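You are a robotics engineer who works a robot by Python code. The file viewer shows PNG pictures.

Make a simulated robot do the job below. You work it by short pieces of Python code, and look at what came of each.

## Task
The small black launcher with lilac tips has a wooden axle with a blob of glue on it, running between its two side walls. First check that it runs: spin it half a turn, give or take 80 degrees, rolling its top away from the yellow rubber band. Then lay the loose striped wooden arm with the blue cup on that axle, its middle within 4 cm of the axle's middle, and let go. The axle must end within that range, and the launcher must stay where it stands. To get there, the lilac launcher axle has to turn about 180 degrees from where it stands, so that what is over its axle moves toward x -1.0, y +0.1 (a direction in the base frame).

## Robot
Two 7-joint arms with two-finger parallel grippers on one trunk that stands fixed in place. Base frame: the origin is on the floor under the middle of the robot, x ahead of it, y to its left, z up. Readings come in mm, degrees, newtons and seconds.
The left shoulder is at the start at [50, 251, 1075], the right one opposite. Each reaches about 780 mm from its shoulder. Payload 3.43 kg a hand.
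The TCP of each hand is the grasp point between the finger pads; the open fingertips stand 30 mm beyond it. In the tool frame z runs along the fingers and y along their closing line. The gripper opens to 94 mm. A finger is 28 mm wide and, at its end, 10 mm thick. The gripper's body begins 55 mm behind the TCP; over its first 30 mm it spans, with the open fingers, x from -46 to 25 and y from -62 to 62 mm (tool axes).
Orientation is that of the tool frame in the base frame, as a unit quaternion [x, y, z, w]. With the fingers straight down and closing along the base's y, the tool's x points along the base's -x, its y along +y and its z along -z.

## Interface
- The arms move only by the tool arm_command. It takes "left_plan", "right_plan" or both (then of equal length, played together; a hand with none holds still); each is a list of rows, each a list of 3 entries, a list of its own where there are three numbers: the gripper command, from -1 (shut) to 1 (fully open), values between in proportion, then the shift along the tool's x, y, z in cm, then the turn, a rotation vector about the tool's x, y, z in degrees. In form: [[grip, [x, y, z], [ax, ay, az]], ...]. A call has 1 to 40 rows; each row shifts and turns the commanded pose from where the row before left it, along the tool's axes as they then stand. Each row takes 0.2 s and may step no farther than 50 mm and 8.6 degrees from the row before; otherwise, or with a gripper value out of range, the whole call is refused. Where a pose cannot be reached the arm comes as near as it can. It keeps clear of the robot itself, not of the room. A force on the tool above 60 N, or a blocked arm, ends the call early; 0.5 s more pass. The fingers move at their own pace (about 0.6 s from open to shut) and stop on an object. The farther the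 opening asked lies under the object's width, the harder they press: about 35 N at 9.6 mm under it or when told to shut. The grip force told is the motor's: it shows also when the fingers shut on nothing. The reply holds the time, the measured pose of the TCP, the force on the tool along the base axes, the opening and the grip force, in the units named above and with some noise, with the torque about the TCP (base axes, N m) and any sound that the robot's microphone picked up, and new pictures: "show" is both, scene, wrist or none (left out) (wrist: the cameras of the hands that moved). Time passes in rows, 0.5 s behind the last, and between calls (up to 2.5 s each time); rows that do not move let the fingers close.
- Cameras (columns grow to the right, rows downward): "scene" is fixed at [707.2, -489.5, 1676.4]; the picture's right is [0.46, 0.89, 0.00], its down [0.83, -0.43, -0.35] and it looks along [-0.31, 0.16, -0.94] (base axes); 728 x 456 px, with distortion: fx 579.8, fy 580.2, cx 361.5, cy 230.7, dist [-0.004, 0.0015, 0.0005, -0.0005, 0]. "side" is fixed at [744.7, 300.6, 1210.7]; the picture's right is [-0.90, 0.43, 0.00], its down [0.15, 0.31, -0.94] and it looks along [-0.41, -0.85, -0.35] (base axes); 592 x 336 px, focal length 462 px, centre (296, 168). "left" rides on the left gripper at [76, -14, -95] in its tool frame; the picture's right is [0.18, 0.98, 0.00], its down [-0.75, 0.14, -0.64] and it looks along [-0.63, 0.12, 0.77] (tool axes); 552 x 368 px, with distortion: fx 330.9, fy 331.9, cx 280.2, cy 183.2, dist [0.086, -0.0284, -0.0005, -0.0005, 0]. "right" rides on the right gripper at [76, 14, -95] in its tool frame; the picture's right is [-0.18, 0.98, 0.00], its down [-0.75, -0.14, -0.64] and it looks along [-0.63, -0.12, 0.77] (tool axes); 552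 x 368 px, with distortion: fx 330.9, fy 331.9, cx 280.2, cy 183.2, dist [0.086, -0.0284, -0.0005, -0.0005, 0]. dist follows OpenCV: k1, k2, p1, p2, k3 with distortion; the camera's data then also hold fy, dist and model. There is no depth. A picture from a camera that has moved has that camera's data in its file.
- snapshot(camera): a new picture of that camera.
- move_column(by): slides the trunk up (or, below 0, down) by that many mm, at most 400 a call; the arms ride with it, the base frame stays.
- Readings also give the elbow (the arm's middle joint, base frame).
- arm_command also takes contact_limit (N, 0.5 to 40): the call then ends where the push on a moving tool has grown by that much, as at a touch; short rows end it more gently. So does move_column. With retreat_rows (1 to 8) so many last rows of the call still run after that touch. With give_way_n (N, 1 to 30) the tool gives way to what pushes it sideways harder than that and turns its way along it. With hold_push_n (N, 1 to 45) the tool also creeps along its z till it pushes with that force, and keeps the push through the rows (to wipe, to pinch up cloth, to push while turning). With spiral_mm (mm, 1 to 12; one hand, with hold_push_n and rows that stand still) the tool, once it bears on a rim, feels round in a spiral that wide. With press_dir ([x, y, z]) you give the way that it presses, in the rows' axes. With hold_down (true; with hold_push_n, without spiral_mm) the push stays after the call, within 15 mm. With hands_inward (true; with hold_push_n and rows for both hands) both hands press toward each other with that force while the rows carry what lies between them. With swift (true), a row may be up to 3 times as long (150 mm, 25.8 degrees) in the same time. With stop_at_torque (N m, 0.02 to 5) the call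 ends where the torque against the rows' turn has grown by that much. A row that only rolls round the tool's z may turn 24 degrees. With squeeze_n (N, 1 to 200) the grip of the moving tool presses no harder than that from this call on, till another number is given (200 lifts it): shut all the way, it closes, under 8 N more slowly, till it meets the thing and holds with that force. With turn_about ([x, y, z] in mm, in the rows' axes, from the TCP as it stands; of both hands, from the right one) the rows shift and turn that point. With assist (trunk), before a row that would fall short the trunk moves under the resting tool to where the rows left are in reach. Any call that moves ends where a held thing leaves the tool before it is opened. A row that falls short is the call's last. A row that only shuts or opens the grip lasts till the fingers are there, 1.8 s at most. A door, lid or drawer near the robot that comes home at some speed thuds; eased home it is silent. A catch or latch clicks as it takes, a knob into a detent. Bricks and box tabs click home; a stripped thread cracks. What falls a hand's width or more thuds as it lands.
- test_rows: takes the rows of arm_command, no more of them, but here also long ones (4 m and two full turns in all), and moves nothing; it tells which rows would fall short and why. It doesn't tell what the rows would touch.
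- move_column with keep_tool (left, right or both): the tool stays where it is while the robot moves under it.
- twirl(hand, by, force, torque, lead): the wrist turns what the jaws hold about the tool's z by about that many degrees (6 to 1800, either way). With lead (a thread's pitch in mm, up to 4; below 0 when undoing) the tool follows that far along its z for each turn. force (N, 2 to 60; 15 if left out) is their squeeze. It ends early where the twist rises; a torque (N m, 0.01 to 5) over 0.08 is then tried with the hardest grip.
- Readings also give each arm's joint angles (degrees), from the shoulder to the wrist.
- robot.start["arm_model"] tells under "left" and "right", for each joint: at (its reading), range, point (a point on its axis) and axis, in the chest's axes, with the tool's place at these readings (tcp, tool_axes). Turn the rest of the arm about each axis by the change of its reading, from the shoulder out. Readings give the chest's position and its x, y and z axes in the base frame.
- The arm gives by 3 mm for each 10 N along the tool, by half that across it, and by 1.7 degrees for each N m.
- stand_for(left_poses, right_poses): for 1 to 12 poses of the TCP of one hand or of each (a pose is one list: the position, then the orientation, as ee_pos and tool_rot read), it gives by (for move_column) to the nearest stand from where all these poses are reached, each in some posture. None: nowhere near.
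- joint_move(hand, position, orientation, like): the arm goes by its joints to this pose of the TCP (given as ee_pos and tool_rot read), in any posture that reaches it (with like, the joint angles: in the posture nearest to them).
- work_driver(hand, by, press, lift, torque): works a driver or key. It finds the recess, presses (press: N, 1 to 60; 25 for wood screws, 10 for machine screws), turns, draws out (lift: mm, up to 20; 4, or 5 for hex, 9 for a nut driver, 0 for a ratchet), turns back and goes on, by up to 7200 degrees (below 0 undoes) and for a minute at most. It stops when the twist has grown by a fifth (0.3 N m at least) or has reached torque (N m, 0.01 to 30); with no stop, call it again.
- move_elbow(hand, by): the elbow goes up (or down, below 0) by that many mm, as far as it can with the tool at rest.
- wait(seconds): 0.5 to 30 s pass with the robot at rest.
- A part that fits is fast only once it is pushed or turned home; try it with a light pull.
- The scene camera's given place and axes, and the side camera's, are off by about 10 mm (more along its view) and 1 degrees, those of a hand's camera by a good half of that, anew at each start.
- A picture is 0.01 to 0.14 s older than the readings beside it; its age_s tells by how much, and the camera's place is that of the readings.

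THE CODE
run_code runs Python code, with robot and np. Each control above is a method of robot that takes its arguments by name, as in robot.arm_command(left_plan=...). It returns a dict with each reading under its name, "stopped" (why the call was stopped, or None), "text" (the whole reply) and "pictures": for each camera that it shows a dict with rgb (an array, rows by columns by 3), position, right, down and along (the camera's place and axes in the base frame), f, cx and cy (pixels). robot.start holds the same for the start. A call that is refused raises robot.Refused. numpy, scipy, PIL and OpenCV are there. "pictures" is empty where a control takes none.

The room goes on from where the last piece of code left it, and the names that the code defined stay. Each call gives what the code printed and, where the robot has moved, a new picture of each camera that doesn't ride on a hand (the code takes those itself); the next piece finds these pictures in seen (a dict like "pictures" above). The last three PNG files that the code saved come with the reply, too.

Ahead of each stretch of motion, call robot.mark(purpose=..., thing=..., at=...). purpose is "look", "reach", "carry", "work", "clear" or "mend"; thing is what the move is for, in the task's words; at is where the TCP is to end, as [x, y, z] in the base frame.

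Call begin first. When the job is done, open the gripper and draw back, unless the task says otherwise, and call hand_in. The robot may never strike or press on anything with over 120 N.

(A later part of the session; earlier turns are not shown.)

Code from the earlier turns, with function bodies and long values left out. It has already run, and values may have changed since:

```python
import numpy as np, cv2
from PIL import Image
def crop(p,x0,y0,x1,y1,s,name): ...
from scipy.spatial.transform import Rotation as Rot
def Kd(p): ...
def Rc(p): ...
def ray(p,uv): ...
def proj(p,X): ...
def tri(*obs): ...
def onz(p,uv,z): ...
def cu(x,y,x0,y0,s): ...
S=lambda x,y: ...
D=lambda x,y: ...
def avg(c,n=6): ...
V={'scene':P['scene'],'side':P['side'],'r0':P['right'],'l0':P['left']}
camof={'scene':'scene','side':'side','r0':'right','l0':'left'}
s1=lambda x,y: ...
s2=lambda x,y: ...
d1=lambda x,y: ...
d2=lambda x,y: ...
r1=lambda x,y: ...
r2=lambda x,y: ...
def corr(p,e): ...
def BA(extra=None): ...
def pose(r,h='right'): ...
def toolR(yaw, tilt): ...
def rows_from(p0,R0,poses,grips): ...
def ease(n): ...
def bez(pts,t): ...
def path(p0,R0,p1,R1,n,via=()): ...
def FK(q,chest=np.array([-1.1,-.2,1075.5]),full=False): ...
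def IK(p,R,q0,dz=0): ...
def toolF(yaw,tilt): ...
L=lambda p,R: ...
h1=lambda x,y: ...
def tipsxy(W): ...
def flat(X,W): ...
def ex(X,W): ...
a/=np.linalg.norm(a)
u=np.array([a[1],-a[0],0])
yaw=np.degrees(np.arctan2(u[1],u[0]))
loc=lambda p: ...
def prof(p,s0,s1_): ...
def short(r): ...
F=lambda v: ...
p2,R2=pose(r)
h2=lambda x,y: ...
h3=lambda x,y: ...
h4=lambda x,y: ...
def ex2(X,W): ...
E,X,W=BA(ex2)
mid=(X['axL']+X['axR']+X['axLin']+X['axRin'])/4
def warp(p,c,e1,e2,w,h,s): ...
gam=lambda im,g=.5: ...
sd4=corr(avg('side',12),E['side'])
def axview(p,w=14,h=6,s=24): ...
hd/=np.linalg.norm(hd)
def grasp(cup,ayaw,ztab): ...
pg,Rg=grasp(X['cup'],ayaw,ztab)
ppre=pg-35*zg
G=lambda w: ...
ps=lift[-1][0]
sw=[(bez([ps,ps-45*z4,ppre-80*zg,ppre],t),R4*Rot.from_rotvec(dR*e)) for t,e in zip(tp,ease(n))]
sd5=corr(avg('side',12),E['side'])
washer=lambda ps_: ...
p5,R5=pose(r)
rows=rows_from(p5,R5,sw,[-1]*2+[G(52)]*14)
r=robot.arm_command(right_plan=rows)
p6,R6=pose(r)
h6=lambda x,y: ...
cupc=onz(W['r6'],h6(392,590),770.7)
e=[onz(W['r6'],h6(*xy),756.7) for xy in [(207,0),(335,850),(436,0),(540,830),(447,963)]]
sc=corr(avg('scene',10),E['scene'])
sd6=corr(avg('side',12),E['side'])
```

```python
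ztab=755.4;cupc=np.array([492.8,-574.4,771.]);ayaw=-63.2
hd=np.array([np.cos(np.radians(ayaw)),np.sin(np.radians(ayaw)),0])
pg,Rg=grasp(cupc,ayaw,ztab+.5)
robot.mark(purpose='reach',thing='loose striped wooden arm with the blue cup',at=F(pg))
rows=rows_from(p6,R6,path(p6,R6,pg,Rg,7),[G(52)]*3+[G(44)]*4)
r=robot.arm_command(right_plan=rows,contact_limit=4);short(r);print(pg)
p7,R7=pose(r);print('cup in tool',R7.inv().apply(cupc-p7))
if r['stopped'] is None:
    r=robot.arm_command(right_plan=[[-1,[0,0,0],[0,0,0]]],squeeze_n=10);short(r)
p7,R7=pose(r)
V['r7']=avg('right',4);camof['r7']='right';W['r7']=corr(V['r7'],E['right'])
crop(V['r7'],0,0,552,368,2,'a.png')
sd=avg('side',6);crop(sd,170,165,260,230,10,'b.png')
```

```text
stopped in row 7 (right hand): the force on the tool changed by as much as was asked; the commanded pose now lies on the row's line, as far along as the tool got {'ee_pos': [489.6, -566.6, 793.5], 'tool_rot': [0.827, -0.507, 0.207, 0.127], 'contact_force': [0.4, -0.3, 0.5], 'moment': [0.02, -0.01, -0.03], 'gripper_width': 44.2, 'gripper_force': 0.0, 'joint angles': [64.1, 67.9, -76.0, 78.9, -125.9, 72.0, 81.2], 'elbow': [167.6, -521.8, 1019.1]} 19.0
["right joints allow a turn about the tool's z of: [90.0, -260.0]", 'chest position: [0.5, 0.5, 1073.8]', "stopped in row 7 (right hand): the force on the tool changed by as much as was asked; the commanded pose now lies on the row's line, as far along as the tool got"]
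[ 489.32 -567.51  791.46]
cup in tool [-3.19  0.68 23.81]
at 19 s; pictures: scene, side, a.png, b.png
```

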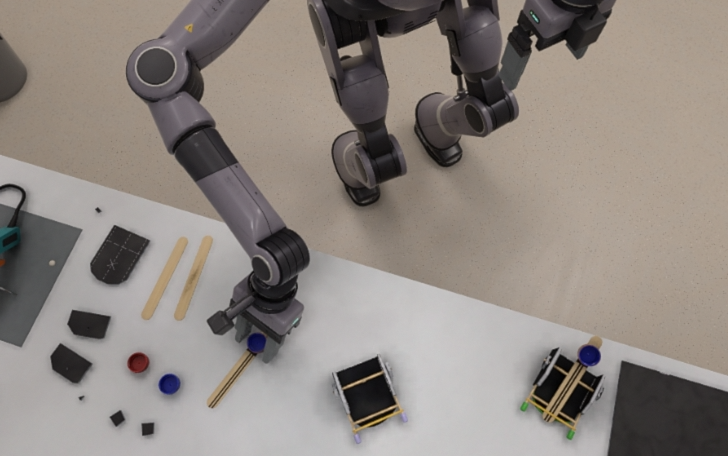

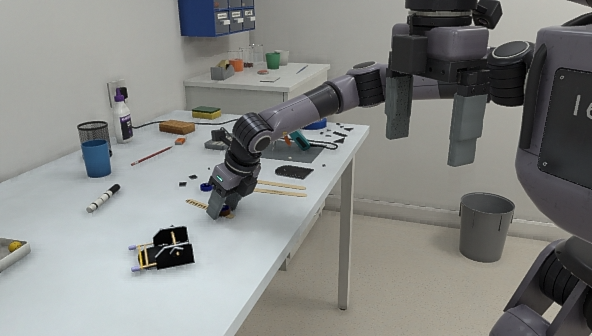

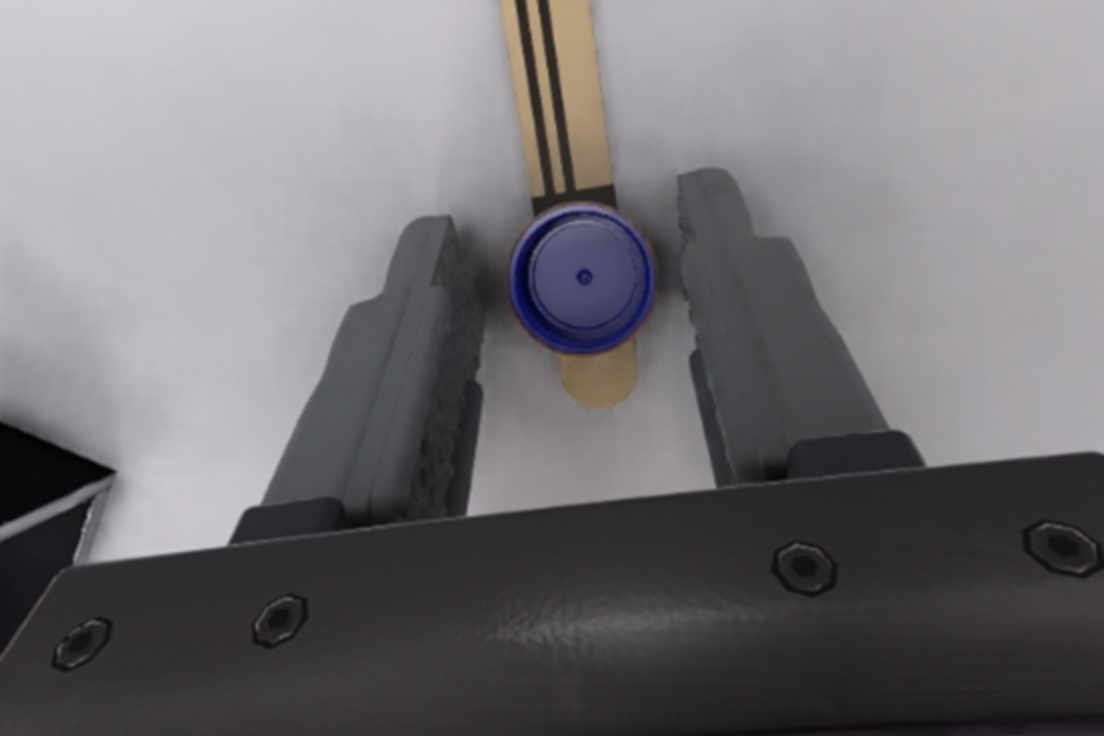

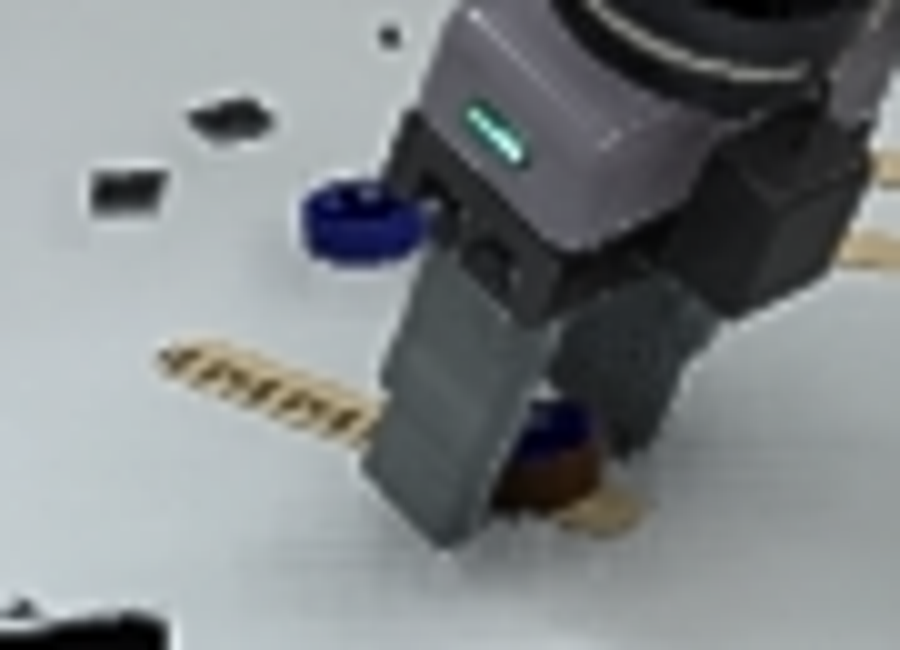

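```python
h7=lambda x,y:cu(x,y,0,0,2)
print('dot',tri((W['r6'],h6(400,602)),(W['r7'],h7(584.5,277))))
print('rim',tri((W['r6'],h6(392,590)),(W['r7'],h7(583,278))))
print('back',tri((W['r6'],h6(447,963)),(W['r7'],h7(602,409))))
print('black',tri((W['r6'],h6(478,354)),(W['r7'],h7(614,184))),tri((W['r6'],h6(264,391)),(W['r7'],h7(531,198))))
for sy in(-32,-22,22,32):
  for sx in (-14,14):
    c=p7+R7.apply([sx,sy,30]);print(sy,sx,c,(proj(W['side'],c)+.5-[170,165])*10)
for sx in (-14,14):
    c=p2+R2.apply([sx,-10,30]);print((proj(W['side'],c)+.5-[115,190])*10)
    c=p5+R5.apply([sx,-10,30]);print('p5',(proj(W['side'],c)+.5-[140,180])*12)
crop(sd5,140,180,220,250,12,'a.png')
```

```text
dot (array([ 493.  , -574.22,  756.54]), array([0.38, 0.38]))
rim (array([ 492.96, -574.84,  767.24]), array([0.47, 0.47]))
back (array([ 479.32, -545.25,  753.83]), array([0.24, 0.24]))
black (array([ 493.03, -595.38,  755.04]), array([0.43, 0.43])) (array([ 510.13, -587.22,  752.92]), array([0.26, 0.26]))
-32 -14 [ 518.92 -553.68  760.44] [[440.28 538.4 ]]
-32 14 [ 530.13 -575.69  773.63] [[354.15 450.82]]
-22 -14 [ 510.01 -558.22  760.44] [[474.78 520.62]]
-22 14 [ 521.22 -580.22  773.63] [[388.99 433.86]]
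22 -14 [ 470.8  -578.17  760.45] [[620.53 445.48]]
22 14 [ 482.   -600.18  773.64] [[536.22 362.18]]
32 -14 [ 461.89 -582.71  760.45] [[652.35 429.08]]
32 14 [ 473.09 -604.72  773.64] [[568.37 346.52]]
[[682.23 509.72]]
p5 [[572.5  579.47]]
[[517.4  511.54]]
p5 [[375.22 578.78]]
at 19 s; pictures: a.png
```

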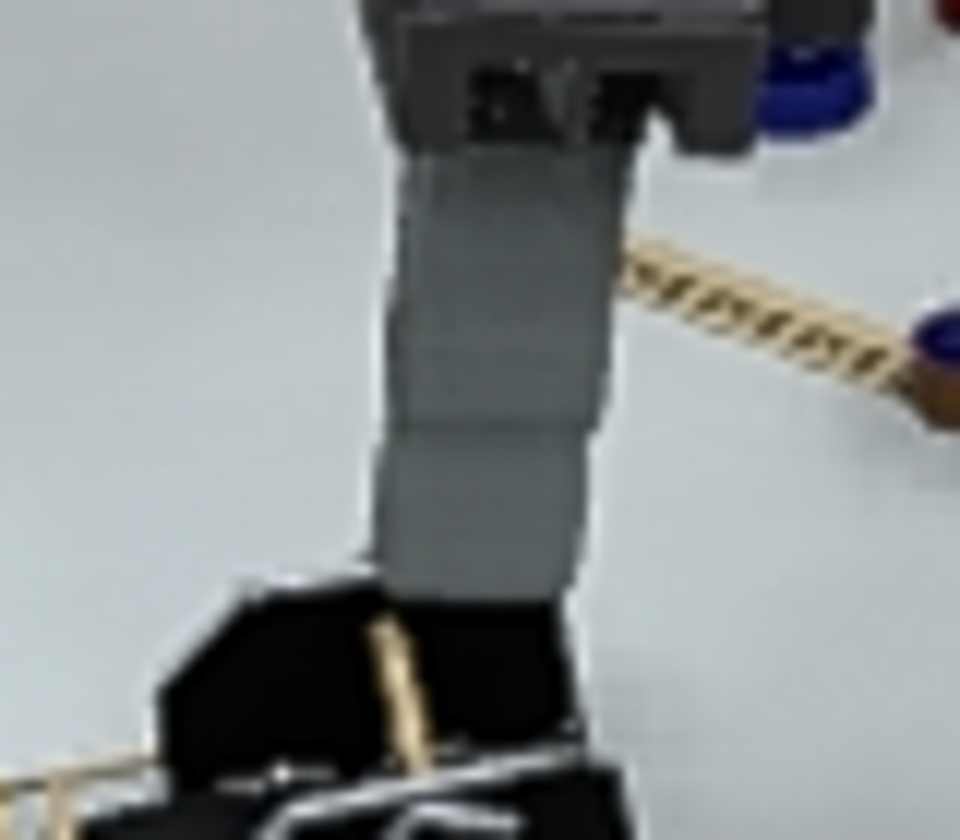

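```python
dn=R7.inv().apply([0,0,-.06])
r=robot.arm_command(right_plan=[[G(44),F(dn),[0,0,0]]]*4+[[G(44),F(-dn),[0,0,0]]],contact_limit=2.0,retreat_rows=1);short(r)
r=robot.arm_command(right_plan=[[-1,[0,0,0],[0,0,0]]],squeeze_n=10);short(r)
p8,R8=pose(r)
V['r8']=avg('right',4);camof['r8']='right';W['r8']=corr(V['r8'],E['right'])
crop(V['r8'],0,0,552,368,2,'a.png')
sd=avg('side',6);crop(sd,170,165,260,230,10,'b.png')
```

```text
None {'ee_pos': [489.5, -566.5, 793.5], 'tool_rot': [0.827, -0.507, 0.207, 0.127], 'contact_force': [-0.8, 0.5, -0.2], 'moment': [-0.01, 0.05, -0.02], 'gripper_width': 44.5, 'gripper_force': 0.0, 'joint angles': [64.1, 67.9, -75.9, 79.0, -125.9, 72.0, 81.2], 'elbow': [167.6, -521.8, 1019.1]} 20.5
["right joints allow a turn about the tool's z of: [90.0, -260.0]", 'a touch in row 4; it went on from row 5', 'chest position: [0.5, 0.5, 1073.8]']
None {'ee_pos': [489.5, -566.6, 793.6], 'tool_rot': [0.827, -0.507, 0.207, 0.127], 'contact_force': [0.1, -0.7, -0.1], 'mean force': [-0.22, 0.04, -0.04], 'moment': [-0.01, 0.03, 0.04], 'gripper_width': 29.7, 'gripper_force': 10.4, 'joint angles': [64.1, 67.9, -75.9, 79.0, -125.9, 72.0, 81.2], 'elbow': [167.6, -521.8, 1019.1]} 22.3
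["right joints allow a turn about the tool's z of: [90.0, -260.0]", 'chest position: [0.5, 0.5, 1073.8]']
at 22 s; pictures: scene, side, a.png, b.png
```

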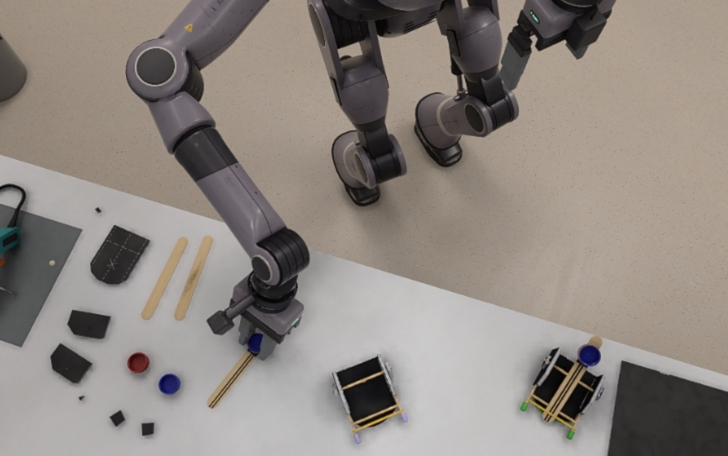

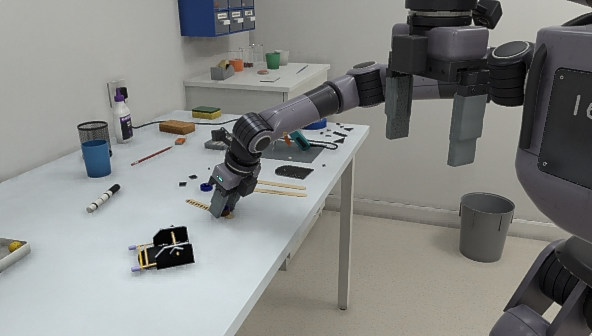

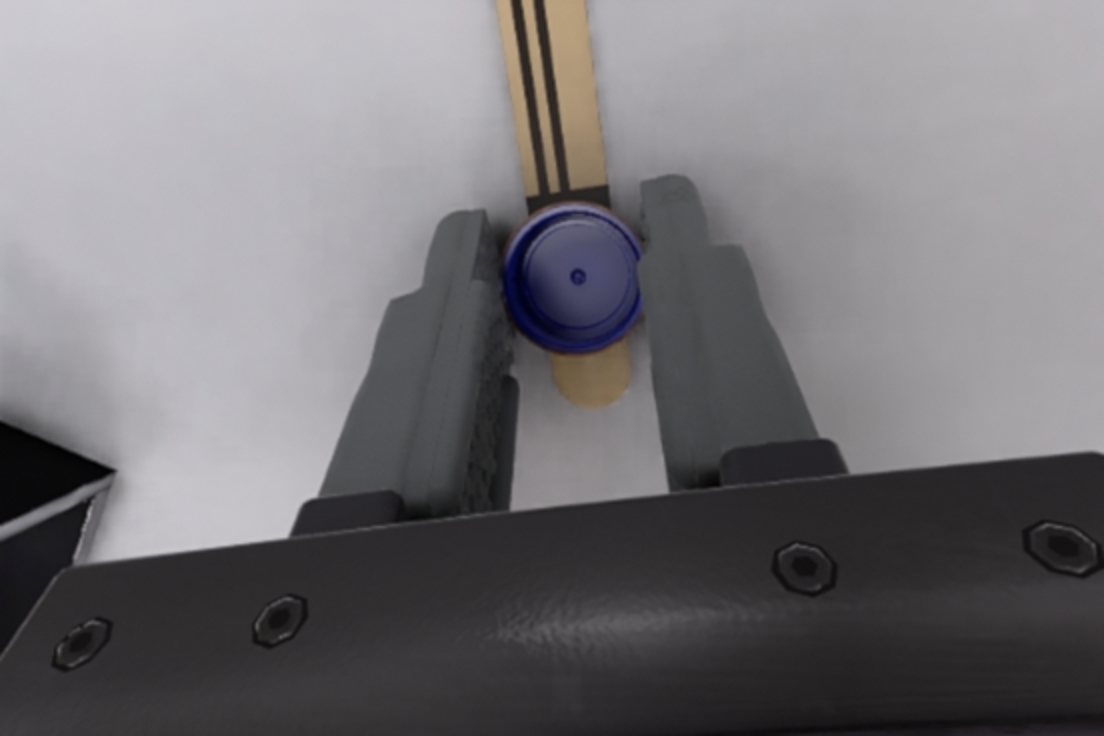

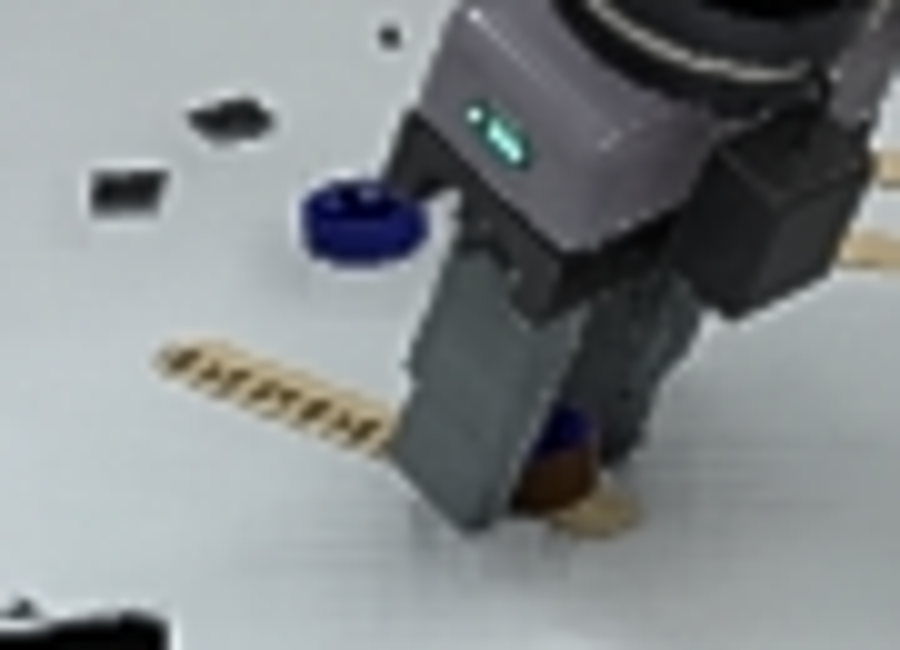

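```python
c8=onz(W['r8'],h7(578,277),761.);e=[onz(W['r8'],h7(*xy),758) for xy in [(496,0),(554,375),(585,0),(629,365),(593,408)]]
hd=(e[0]+e[2])/2-(e[1]+e[3])/2;hd/=np.linalg.norm(hd);ayaw=np.degrees(np.arctan2(hd[1],hd[0]));print(c8,ayaw,(c8-e[4])@hd)
A0=np.array([c8[0],c8[1],757.]);RA=Rot.from_euler('z',ayaw,degrees=True)
tA=R8.inv().apply(A0-p8);RtA=R8.inv()*RA;print(tA)
def place(th,back,gap,lat=0):
    Ra=Rot.from_euler('z',yaw,degrees=True)*Rot.from_euler('y',th,degrees=True)
    A=mid+Ra.apply([-back,lat,1.85+gap]);R=Ra*RtA.inv();return A-R.apply(tA),R
pl,Rl=place(18,11.5,0);phv,_=place(18,11.5,14)
print(pl,phv,Rl.apply([0,0,1]))
n=24;tt=np.arange(1,n+1)/n;er=np.clip((tt-.1)/.72,0,1);er=er*er*(3-2*er);dR=(R8.inv()*Rl).as_rotvec()
up=np.array([0,0,1.])
cp=[(bez([p8,p8+110*up,phv+75*up-30*u,phv+75*up,phv],t),R8*Rot.from_rotvec(dR*e)) for t,e in zip(ease(n),er)]
for p,R in cp:
    print(*[loc(p+R.apply(tA+RtA.apply([s,0,0]))).round() for s in (-31,0,50,118)])
rows=rows_from(p8,R8,cp,[-1]*n)
print(robot.test_rows(right_plan=rows+rows_from(phv,Rl,[(pl,Rl)],[-1]))['text'])
```

```text
[ 493.73 -574.31  761.  ] -64.38738603437115 30.930381190944054
[-9.49 -0.28 36.43]
[ 614.01 -455.41  829.89] [ 618.31 -455.93  843.2 ] [ 0.18 -0.01 -0.98]
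[-129. -107.  -28.] [-113. -133.  -28.] [ -86. -175.  -28.] [ -49. -232.  -28.]
[-129. -106.  -22.] [-112. -133.  -22.] [ -86. -175.  -22.] [ -49. -232.  -22.]
[-128. -105.  -12.] [-112. -132.  -12.] [ -85. -174.  -12.] [ -48. -231.  -12.]
[-127. -103.   -0.] [-110. -129.   -1.] [ -82. -170.   -1.] [ -44. -227.   -1.]
[-125.  -99.   13.] [-107. -124.   12.] [ -78. -165.   11.] [ -38. -220.   10.]
[-122.  -93.   27.] [-103. -117.   26.] [ -71. -156.   24.] [ -29. -209.   22.]
[-117.  -84.   40.] [ -96. -107.   38.] [ -63. -144.   36.] [ -17. -194.   32.]
[-111.  -74.   52.] [-89. -96.  50.] [ -52. -130.   46.] [  -3. -177.   41.]
[-103.  -63.   63.] [-79. -82.  60.] [ -41. -114.   55.] [  12. -156.   48.]
[-95. -51.  72.] [-69. -68.  68.] [-28. -96.  62.] [  27. -134.   53.]
[-86. -39.  79.] [-59. -54.  74.] [-16. -79.  66.] [  43. -111.   56.]
[-77. -29.  83.] [-49. -41.  77.] [ -4. -62.  68.] [ 57. -89.  56.]
[-68. -20.  85.] [-39. -30.  79.] [  7. -46.  68.] [ 69. -68.  54.]
[-60. -12.  85.] [-31. -20.  78.] [ 16. -33.  66.] [ 80. -50.  50.]
[-53.  -7.  83.] [-24. -13.  75.] [ 24. -22.  62.] [ 88. -34.  44.]
[-47.  -4.  78.] [-18.  -7.  70.] [ 30. -13.  56.] [ 95. -21.  37.]
[-43.  -2.  72.] [-13.  -4.  63.] [34. -7. 49.] [ 99. -12.  29.]
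[-40.  -1.  65.] [-10.  -2.  55.] [37. -3. 40.] [102.  -5.  20.]
[-38.  -1.  56.] [-8. -1. 47.] [39. -1. 32.] [104.  -1.  11.]
[-37.  -0.  48.] [-7. -0. 38.] [40. -0. 23.] [105.  -0.   2.]
[-36.  -0.  40.] [-6. -0. 31.] [41. -0. 15.] [106.  -0.  -6.]
[-36.  -0.  34.] [-6. -0. 24.] [41. -0.  9.] [106.  -0. -12.]
[-36.  -0.  30.] [-6. -0. 20.] [42. -0.  5.] [106.  -0. -16.]
[-36.   0.  28.] [-6.  0. 19.] [42.  0.  3.] [106.   0. -18.]
every row is in reach
at 22 s; pictures: scene, side
```

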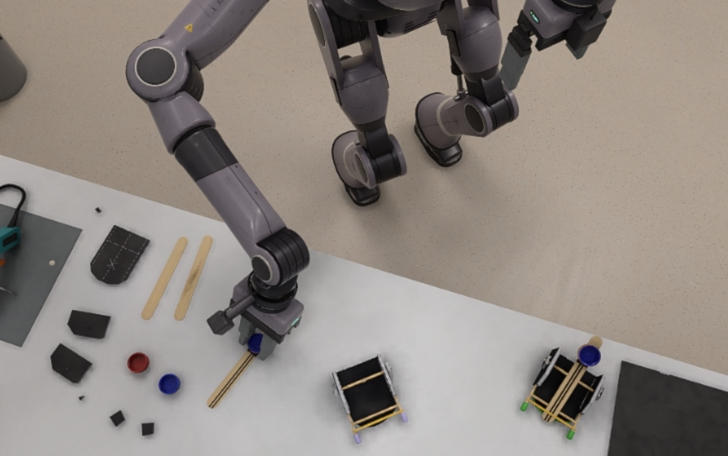

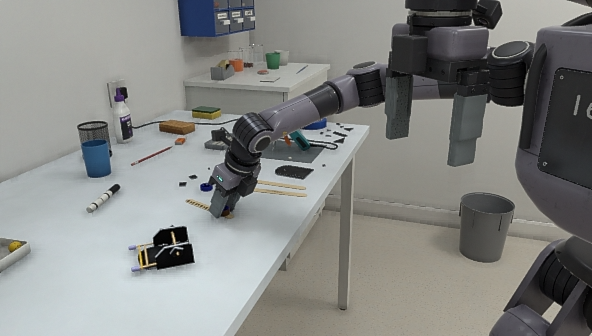

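```python
robot.mark(purpose='carry',thing='loose striped wooden arm with the blue cup',at=F(pl))
r=robot.arm_command(right_plan=rows);short(r);print(phv)
p9,R9=pose(r)
V['r9']=avg('right',4);camof['r9']='right';W['r9']=corr(V['r9'],E['right'])
crop(V['r9'],150,0,510,240,3,'a.png')
sd9=corr(avg('side',10),E['side']);crop(sd9,100,195,220,285,10,'b.png')
sc9=corr(avg('scene',6),E['scene']);crop(sc9,310,340,430,456,8,'c.png')
AP=lambda p,R,s,y=0,z=0:p+R.apply(tA+RtA.apply([s,y,z]))
for s in (-31,118):print((proj(sd9,AP(p9,R9,s))+.5-[100,195])*10,(proj(sc9,AP(p9,R9,s))+.5-[310,340])*8)
print((proj(W['r9'],[X['axLin'],X['axRin']])+.5-[150,0])*3)
```

```text
None {'ee_pos': [617.8, -457.3, 843.4], 'tool_rot': [0.995, -0.051, 0.089, -0.001], 'contact_force': [0.2, 0.0, -0.4], 'moment': [0.04, -0.01, -0.01], 'gripper_width': 29.7, 'gripper_force': 10.3, 'joint angles': [79.6, 35.5, -69.7, 31.4, -105.9, 80.0, 0.2], 'elbow': [299.6, -409.0, 1034.2]} 27.4
["right joints allow a turn about the tool's z of: [170.0, -170.0]", 'chest position: [0.5, 0.5, 1073.8]']
[ 618.31 -455.93  843.2 ]
[[926.48 277.66]] [[346.61 124.39]]
[[132.09 638.67]] [[614.97 896.19]]
[[215.06 369.52]
 [625.55 309.02]]
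at 27 s; pictures: scene, side, a.png, b.png, c.png
```

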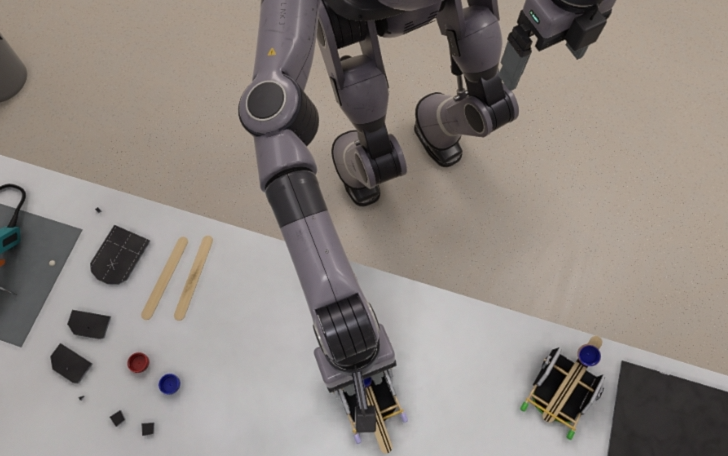

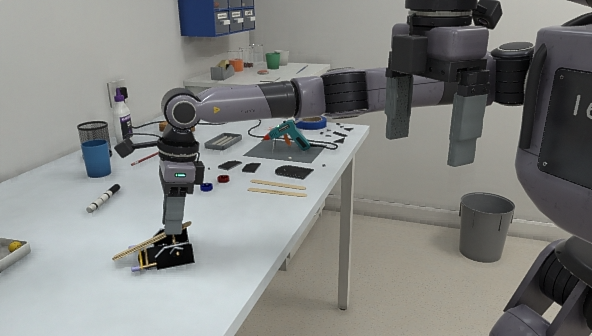

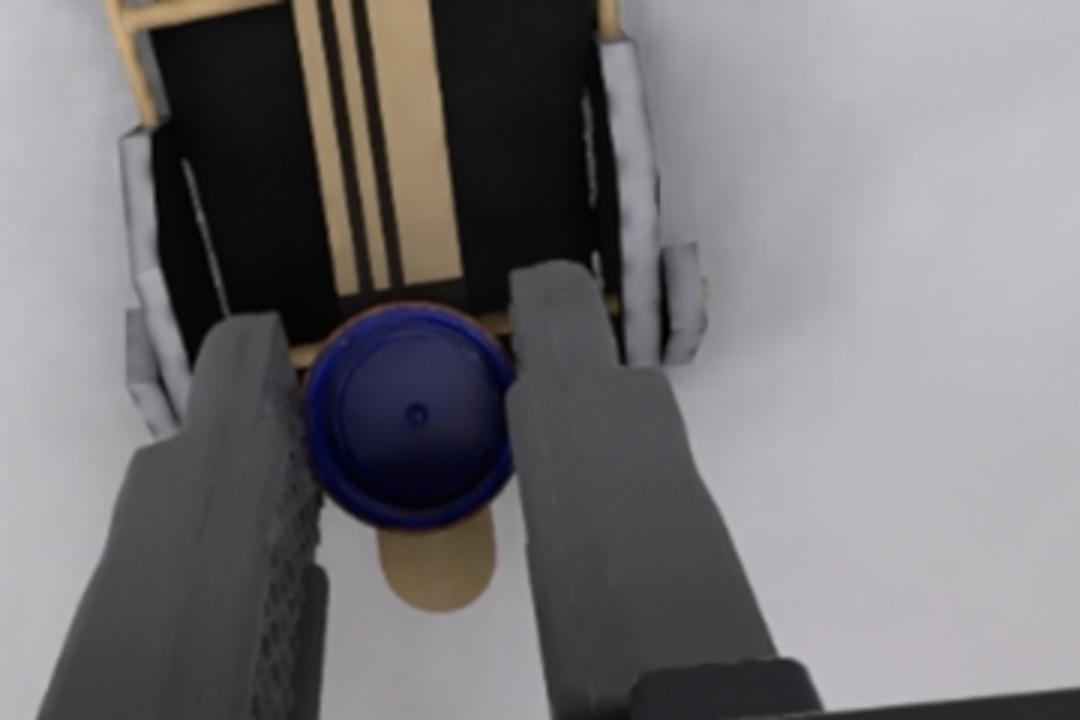

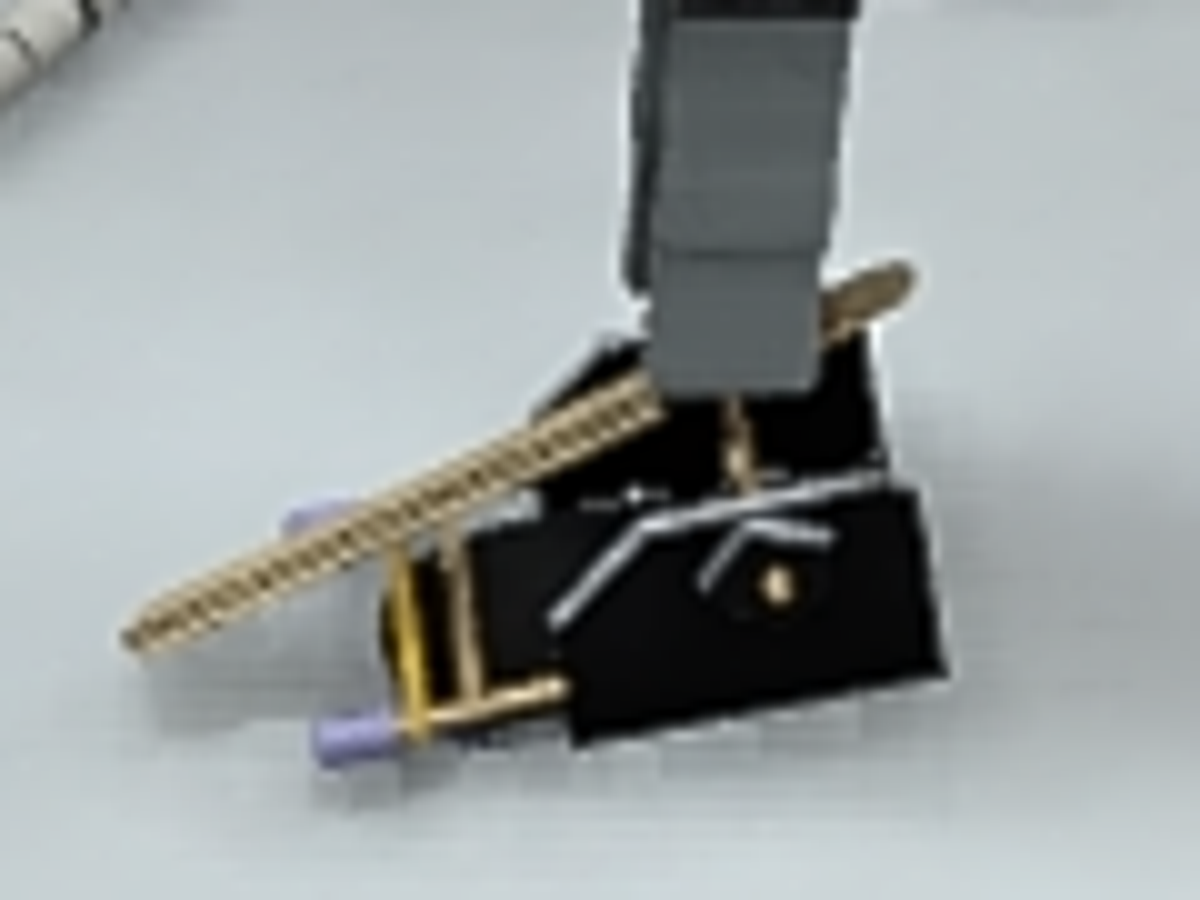

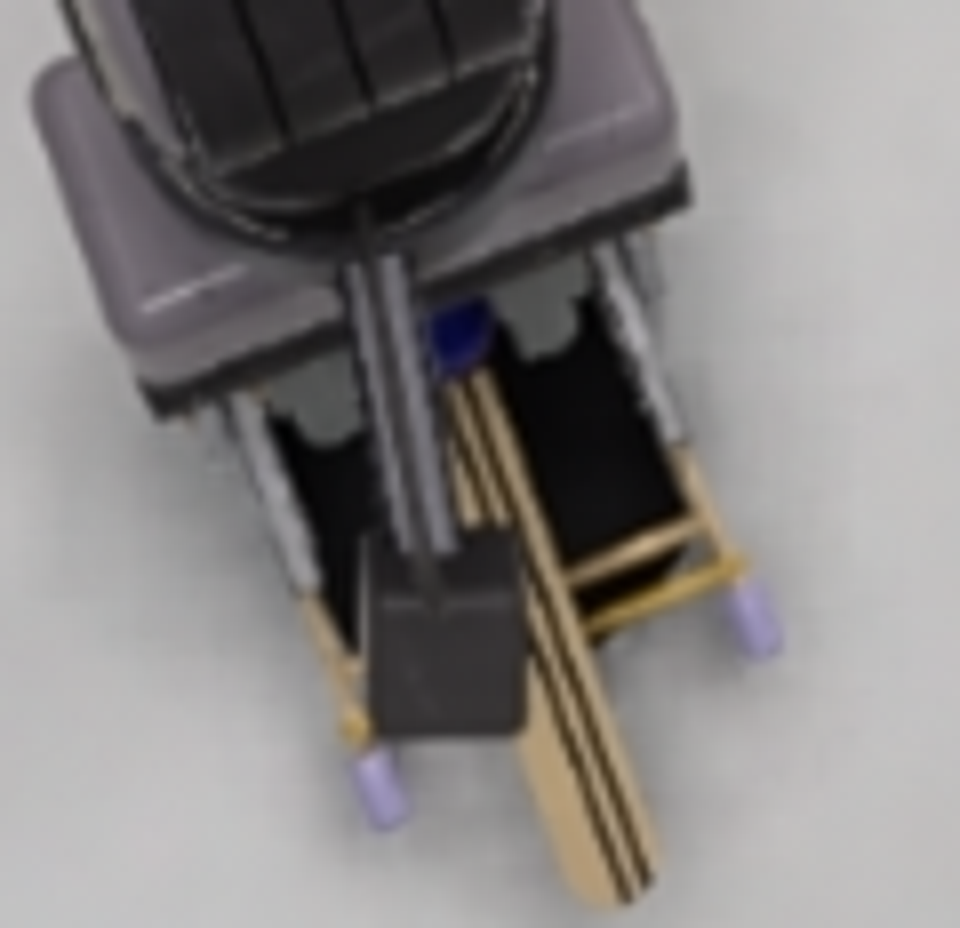

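```python
tip,er_=tri((sd9,cu(122,642,100,195,10)),(sc9,cu(622,908,310,340,8)));print(loc(tip),er_,loc(AP(p9,R9,118)))
bk,er_=tri((sd9,cu(917,271,100,195,10)),(W['r9'],cu(444,612,150,0,3)));print(loc(bk),er_,loc(AP(p9,R9,-31)))
d=(tip-bk);Ln=np.linalg.norm(d);d/=Ln;nn=np.cross(d,a);m=(tip+bk)/2
print('len',Ln,'slope',np.degrees(np.arcsin(-d[2])),'middle ahead',(m-mid)@d,'gap axle',(m-mid)@nn-1.85-1)
for k in ('bar','band'):print(k,(m-(X[k+'L']+X[k+'R'])/2)@nn-1)
print('tip over table',(tip[2]-1-755)/nn[2])
print('cup',loc(AP(p9,R9,0)))
```

```text
[107.94  -1.13 -17.56] [0.34 0.34] [105.94  -1.58 -17.5 ]
[-34.01  -0.11  30.44] [0.2 0.2] [-35.83  -1.18  28.37]
len 149.85005859874417 slope 18.68357014478909 middle ahead 32.95471889129561 gap axle 15.088409644496405
bar 18.823374321889307
band 15.592463380591678
tip over table 14.23950218548617
cup [-6.33 -1.26 18.82]
at 27 s; pictures: none, as the robot has not moved
```

```python
pn,Rl=place(17.3,12.6,4.0);pl,_=place(17.3,12.6,-1)
nn=Rot.from_euler('z',yaw,degrees=True).apply([np.sin(np.radians(17.5)),0,np.cos(np.radians(17.5))])
dR=(R9.inv()*Rl).as_rotvec()
pp=[(p9+(pn-p9)*t,R9*Rot.from_rotvec(dR*t)) for t in (.2,.5,.75,.91,1)]+[(pn-nn*.5*k,Rl) for k in range(1,17)]
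rows=rows_from(p9,R9,pp,[-1]*len(pp))
t=robot.test_rows(right_plan=rows)['text'];print(t)
if t.startswith('every'):
    robot.mark(purpose='carry',thing='loose striped wooden arm with the blue cup',at=F(pl))
    r=robot.arm_command(right_plan=rows,contact_limit=1.0);short(r)
    p10,R10=pose(r);print('gap by kin',(AP(p10,R10,12)-mid)@nn-1.85,loc(AP(p10,R10,0)))
    W['r10']=corr(avg('right',4),E['right']);crop(W['r10'],150,0,510,240,3,'a.png')
    sd10=corr(avg('side',10),E['side']);crop(sd10,100,195,220,285,10,'b.png')
    sc10=corr(avg('scene',6),E['scene']);crop(sc10,310,340,430,456,8,'c.png')
```

```text
every row is in reach
stopped in row 20 (right hand): the force on the tool changed by as much as was asked; the commanded pose now lies on the row's line, as far along as the tool got {'ee_pos': [613.7, -454.7, 829.2], 'tool_rot': [0.995, -0.046, 0.093, 0.0], 'contact_force': [1.1, 0.1, 1.1], 'moment': [-0.03, 0.0, -0.01], 'gripper_width': 29.7, 'gripper_force': 10.0, 'joint angles': [77.1, 37.9, -69.7, 36.7, -105.9, 78.4, 2.4], 'elbow': [292.5, -418.7, 1025.5]} 31.8
["right joints allow a turn about the tool's z of: [170.0, -170.0]", 'chest position: [0.5, 0.5, 1073.8]', "stopped in row 20 (right hand): the force on the tool changed by as much as was asked; the commanded pose now lies on the row's line, as far along as the tool got"]
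gap by kin -0.5873608813631086 [-10.41   0.71   4.6 ]
at 32 s; pictures: scene, side, a.png, b.png, c.png
```

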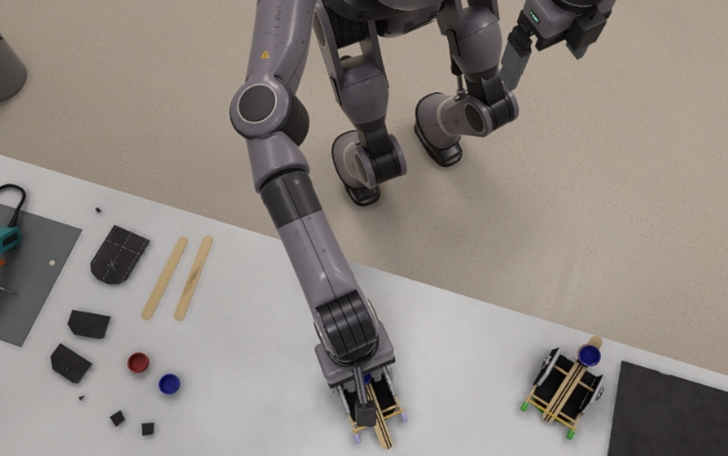

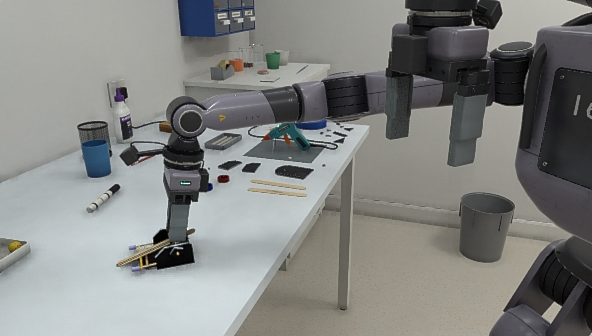

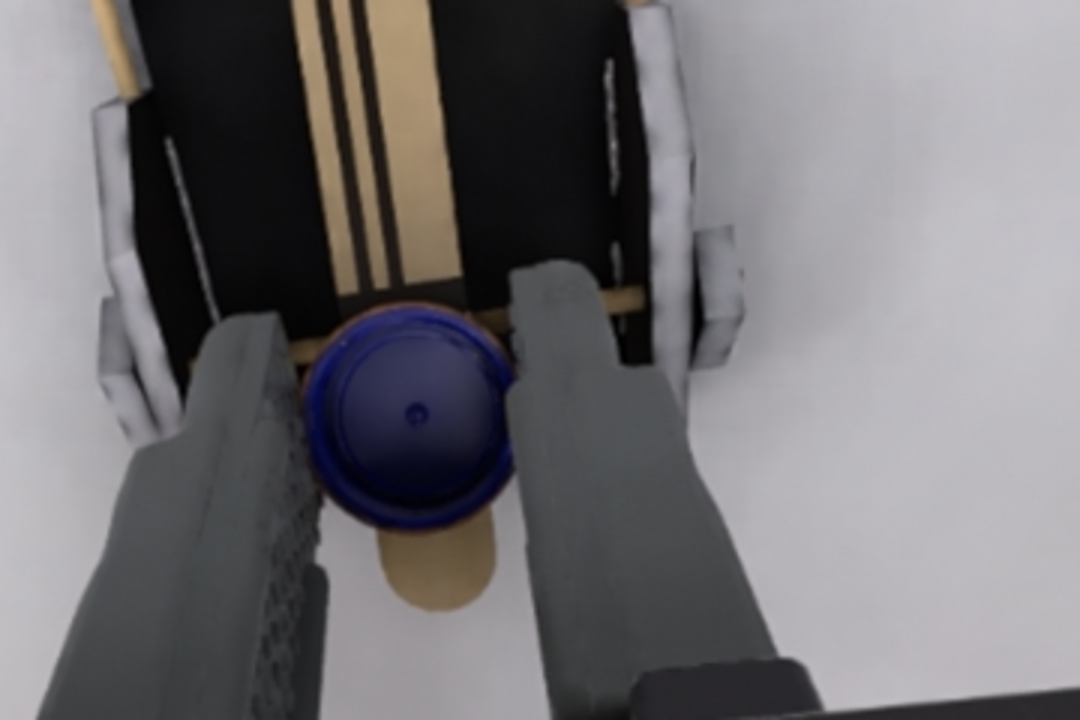

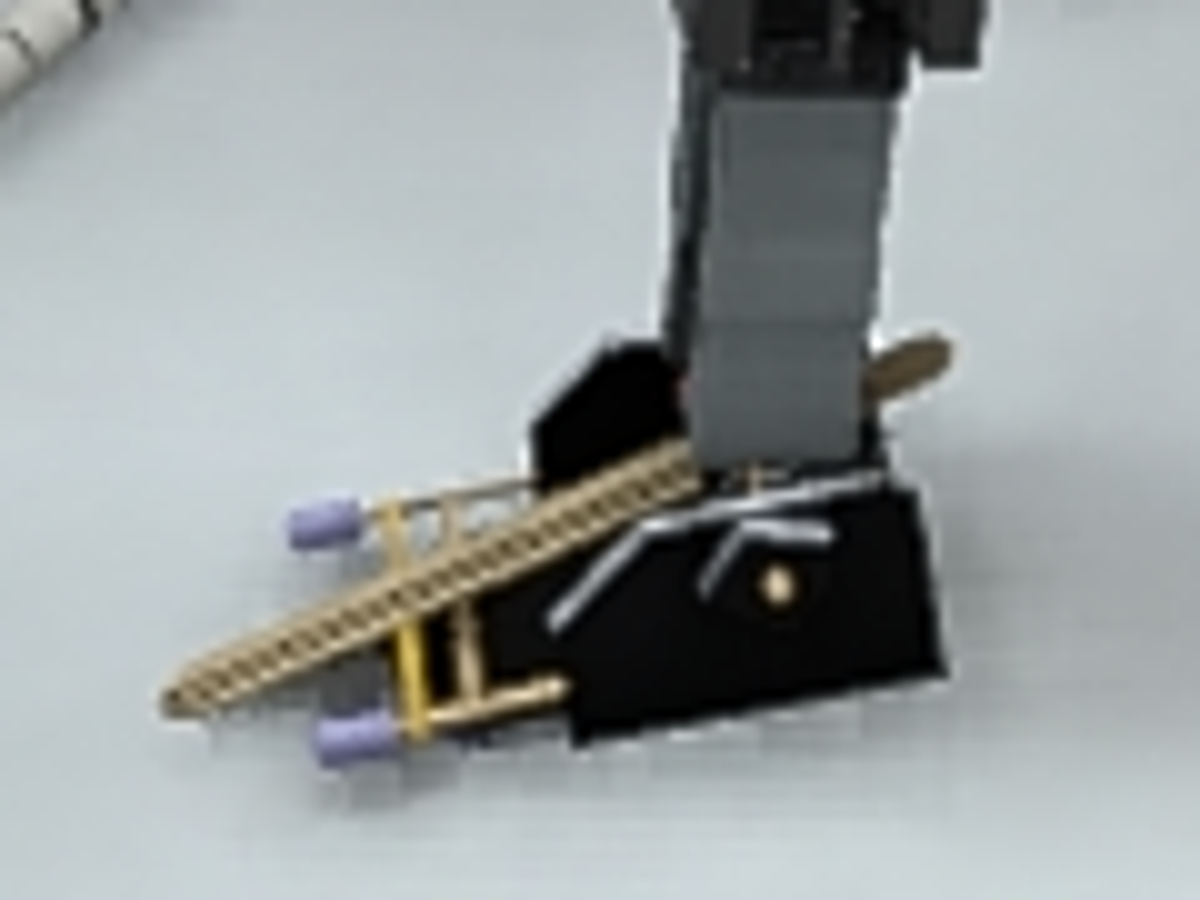

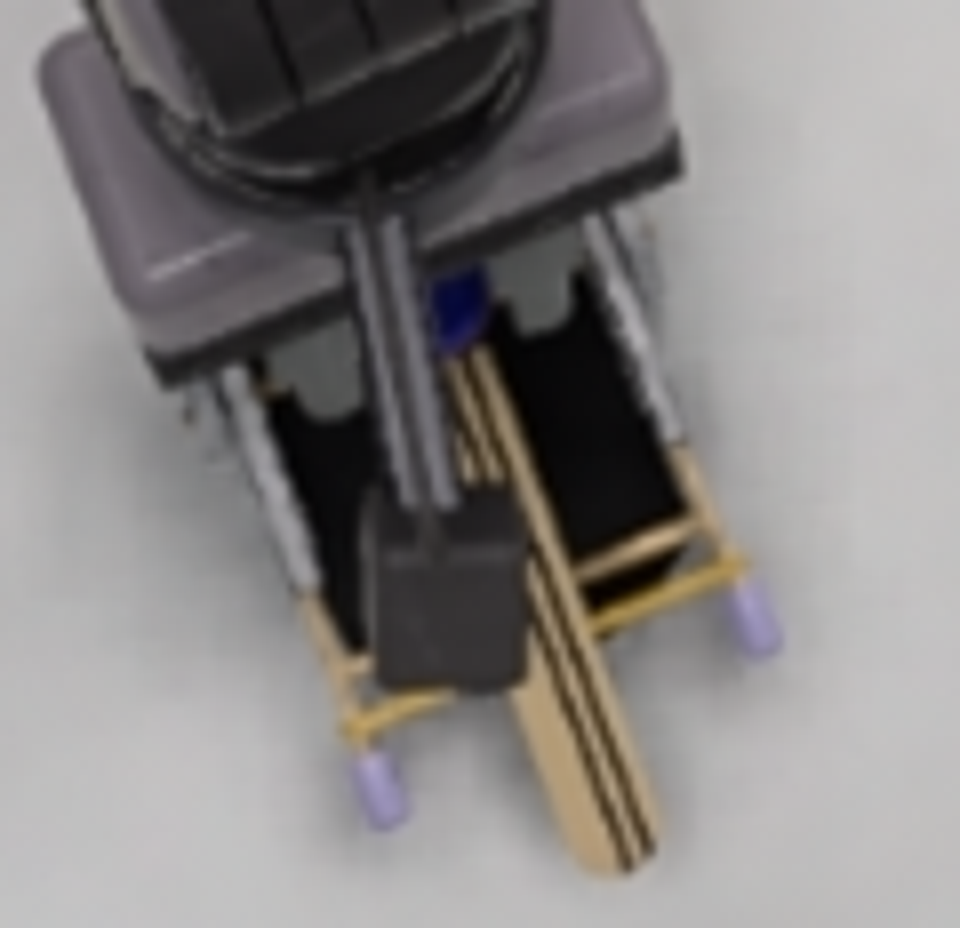

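```python
def armpose(sd,sc,wr,t_sd,t_sc,b_sd,b2):
    tip,_=tri((sd,cu(*t_sd,100,195,10)),(sc,cu(*t_sc,310,340,8)))
    bk,_=tri((sd,cu(*b_sd,100,195,10)),(wr,b2))
    d=(tip-bk);Ln=np.linalg.norm(d);d/=Ln;n_=np.cross(d,a);m=(tip+bk)/2
    print(loc(tip),loc(bk),'len',Ln,'slope',np.degrees(np.arcsin(-d[2])),'middle',loc(m),np.linalg.norm(m-mid),'gap axle',(m-mid)@n_-2.85)
armpose(sd10,sc10,W['r10'],(160,706),(622,876),(953,345),cu(444,611,150,0,3))
z10=R10.apply([0,0,1]);pend=p10-90*z10+np.array([-60,10,40.])
robot.mark(purpose='clear',thing='loose striped wooden arm with the blue cup',at=F(pend))
r=robot.arm_command(right_plan=[[G(37),[0,0,0],[0,0,0]]]);short(r)
W['r11']=corr(avg('right',4),E['right']);crop(W['r11'],150,0,510,240,3,'a.png')
sd11=corr(avg('side',10),E['side']);crop(sd11,100,195,220,285,10,'b.png')
Image.fromarray(washer((sd6,sd10,sd11))).save('c.png')
```

```text
[103.2    1.28 -30.24] [-39.36   1.34  15.37] len 149.68034713705313 slope 17.73854922649932 middle [31.92  1.31 -7.43] 32.799212730099576 gap axle -0.20651595697626934
None {'ee_pos': [613.6, -454.8, 829.1], 'tool_rot': [0.995, -0.046, 0.093, 0.0], 'contact_force': [-0.4, 0.3, -0.3], 'mean force': [0.1, 0.0, -0.17], 'moment': [0.02, 0.03, -0.01], 'gripper_width': 36.5, 'gripper_force': 0.1, 'joint angles': [77.1, 37.9, -69.7, 36.7, -105.9, 78.4, 2.4], 'elbow': [292.5, -418.7, 1025.5]} 32.6
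["right joints allow a turn about the tool's z of: [170.0, -170.0]", 'chest position: [0.5, 0.5, 1073.8]']
at 33 s; pictures: scene, side, a.png, b.png, c.png
```

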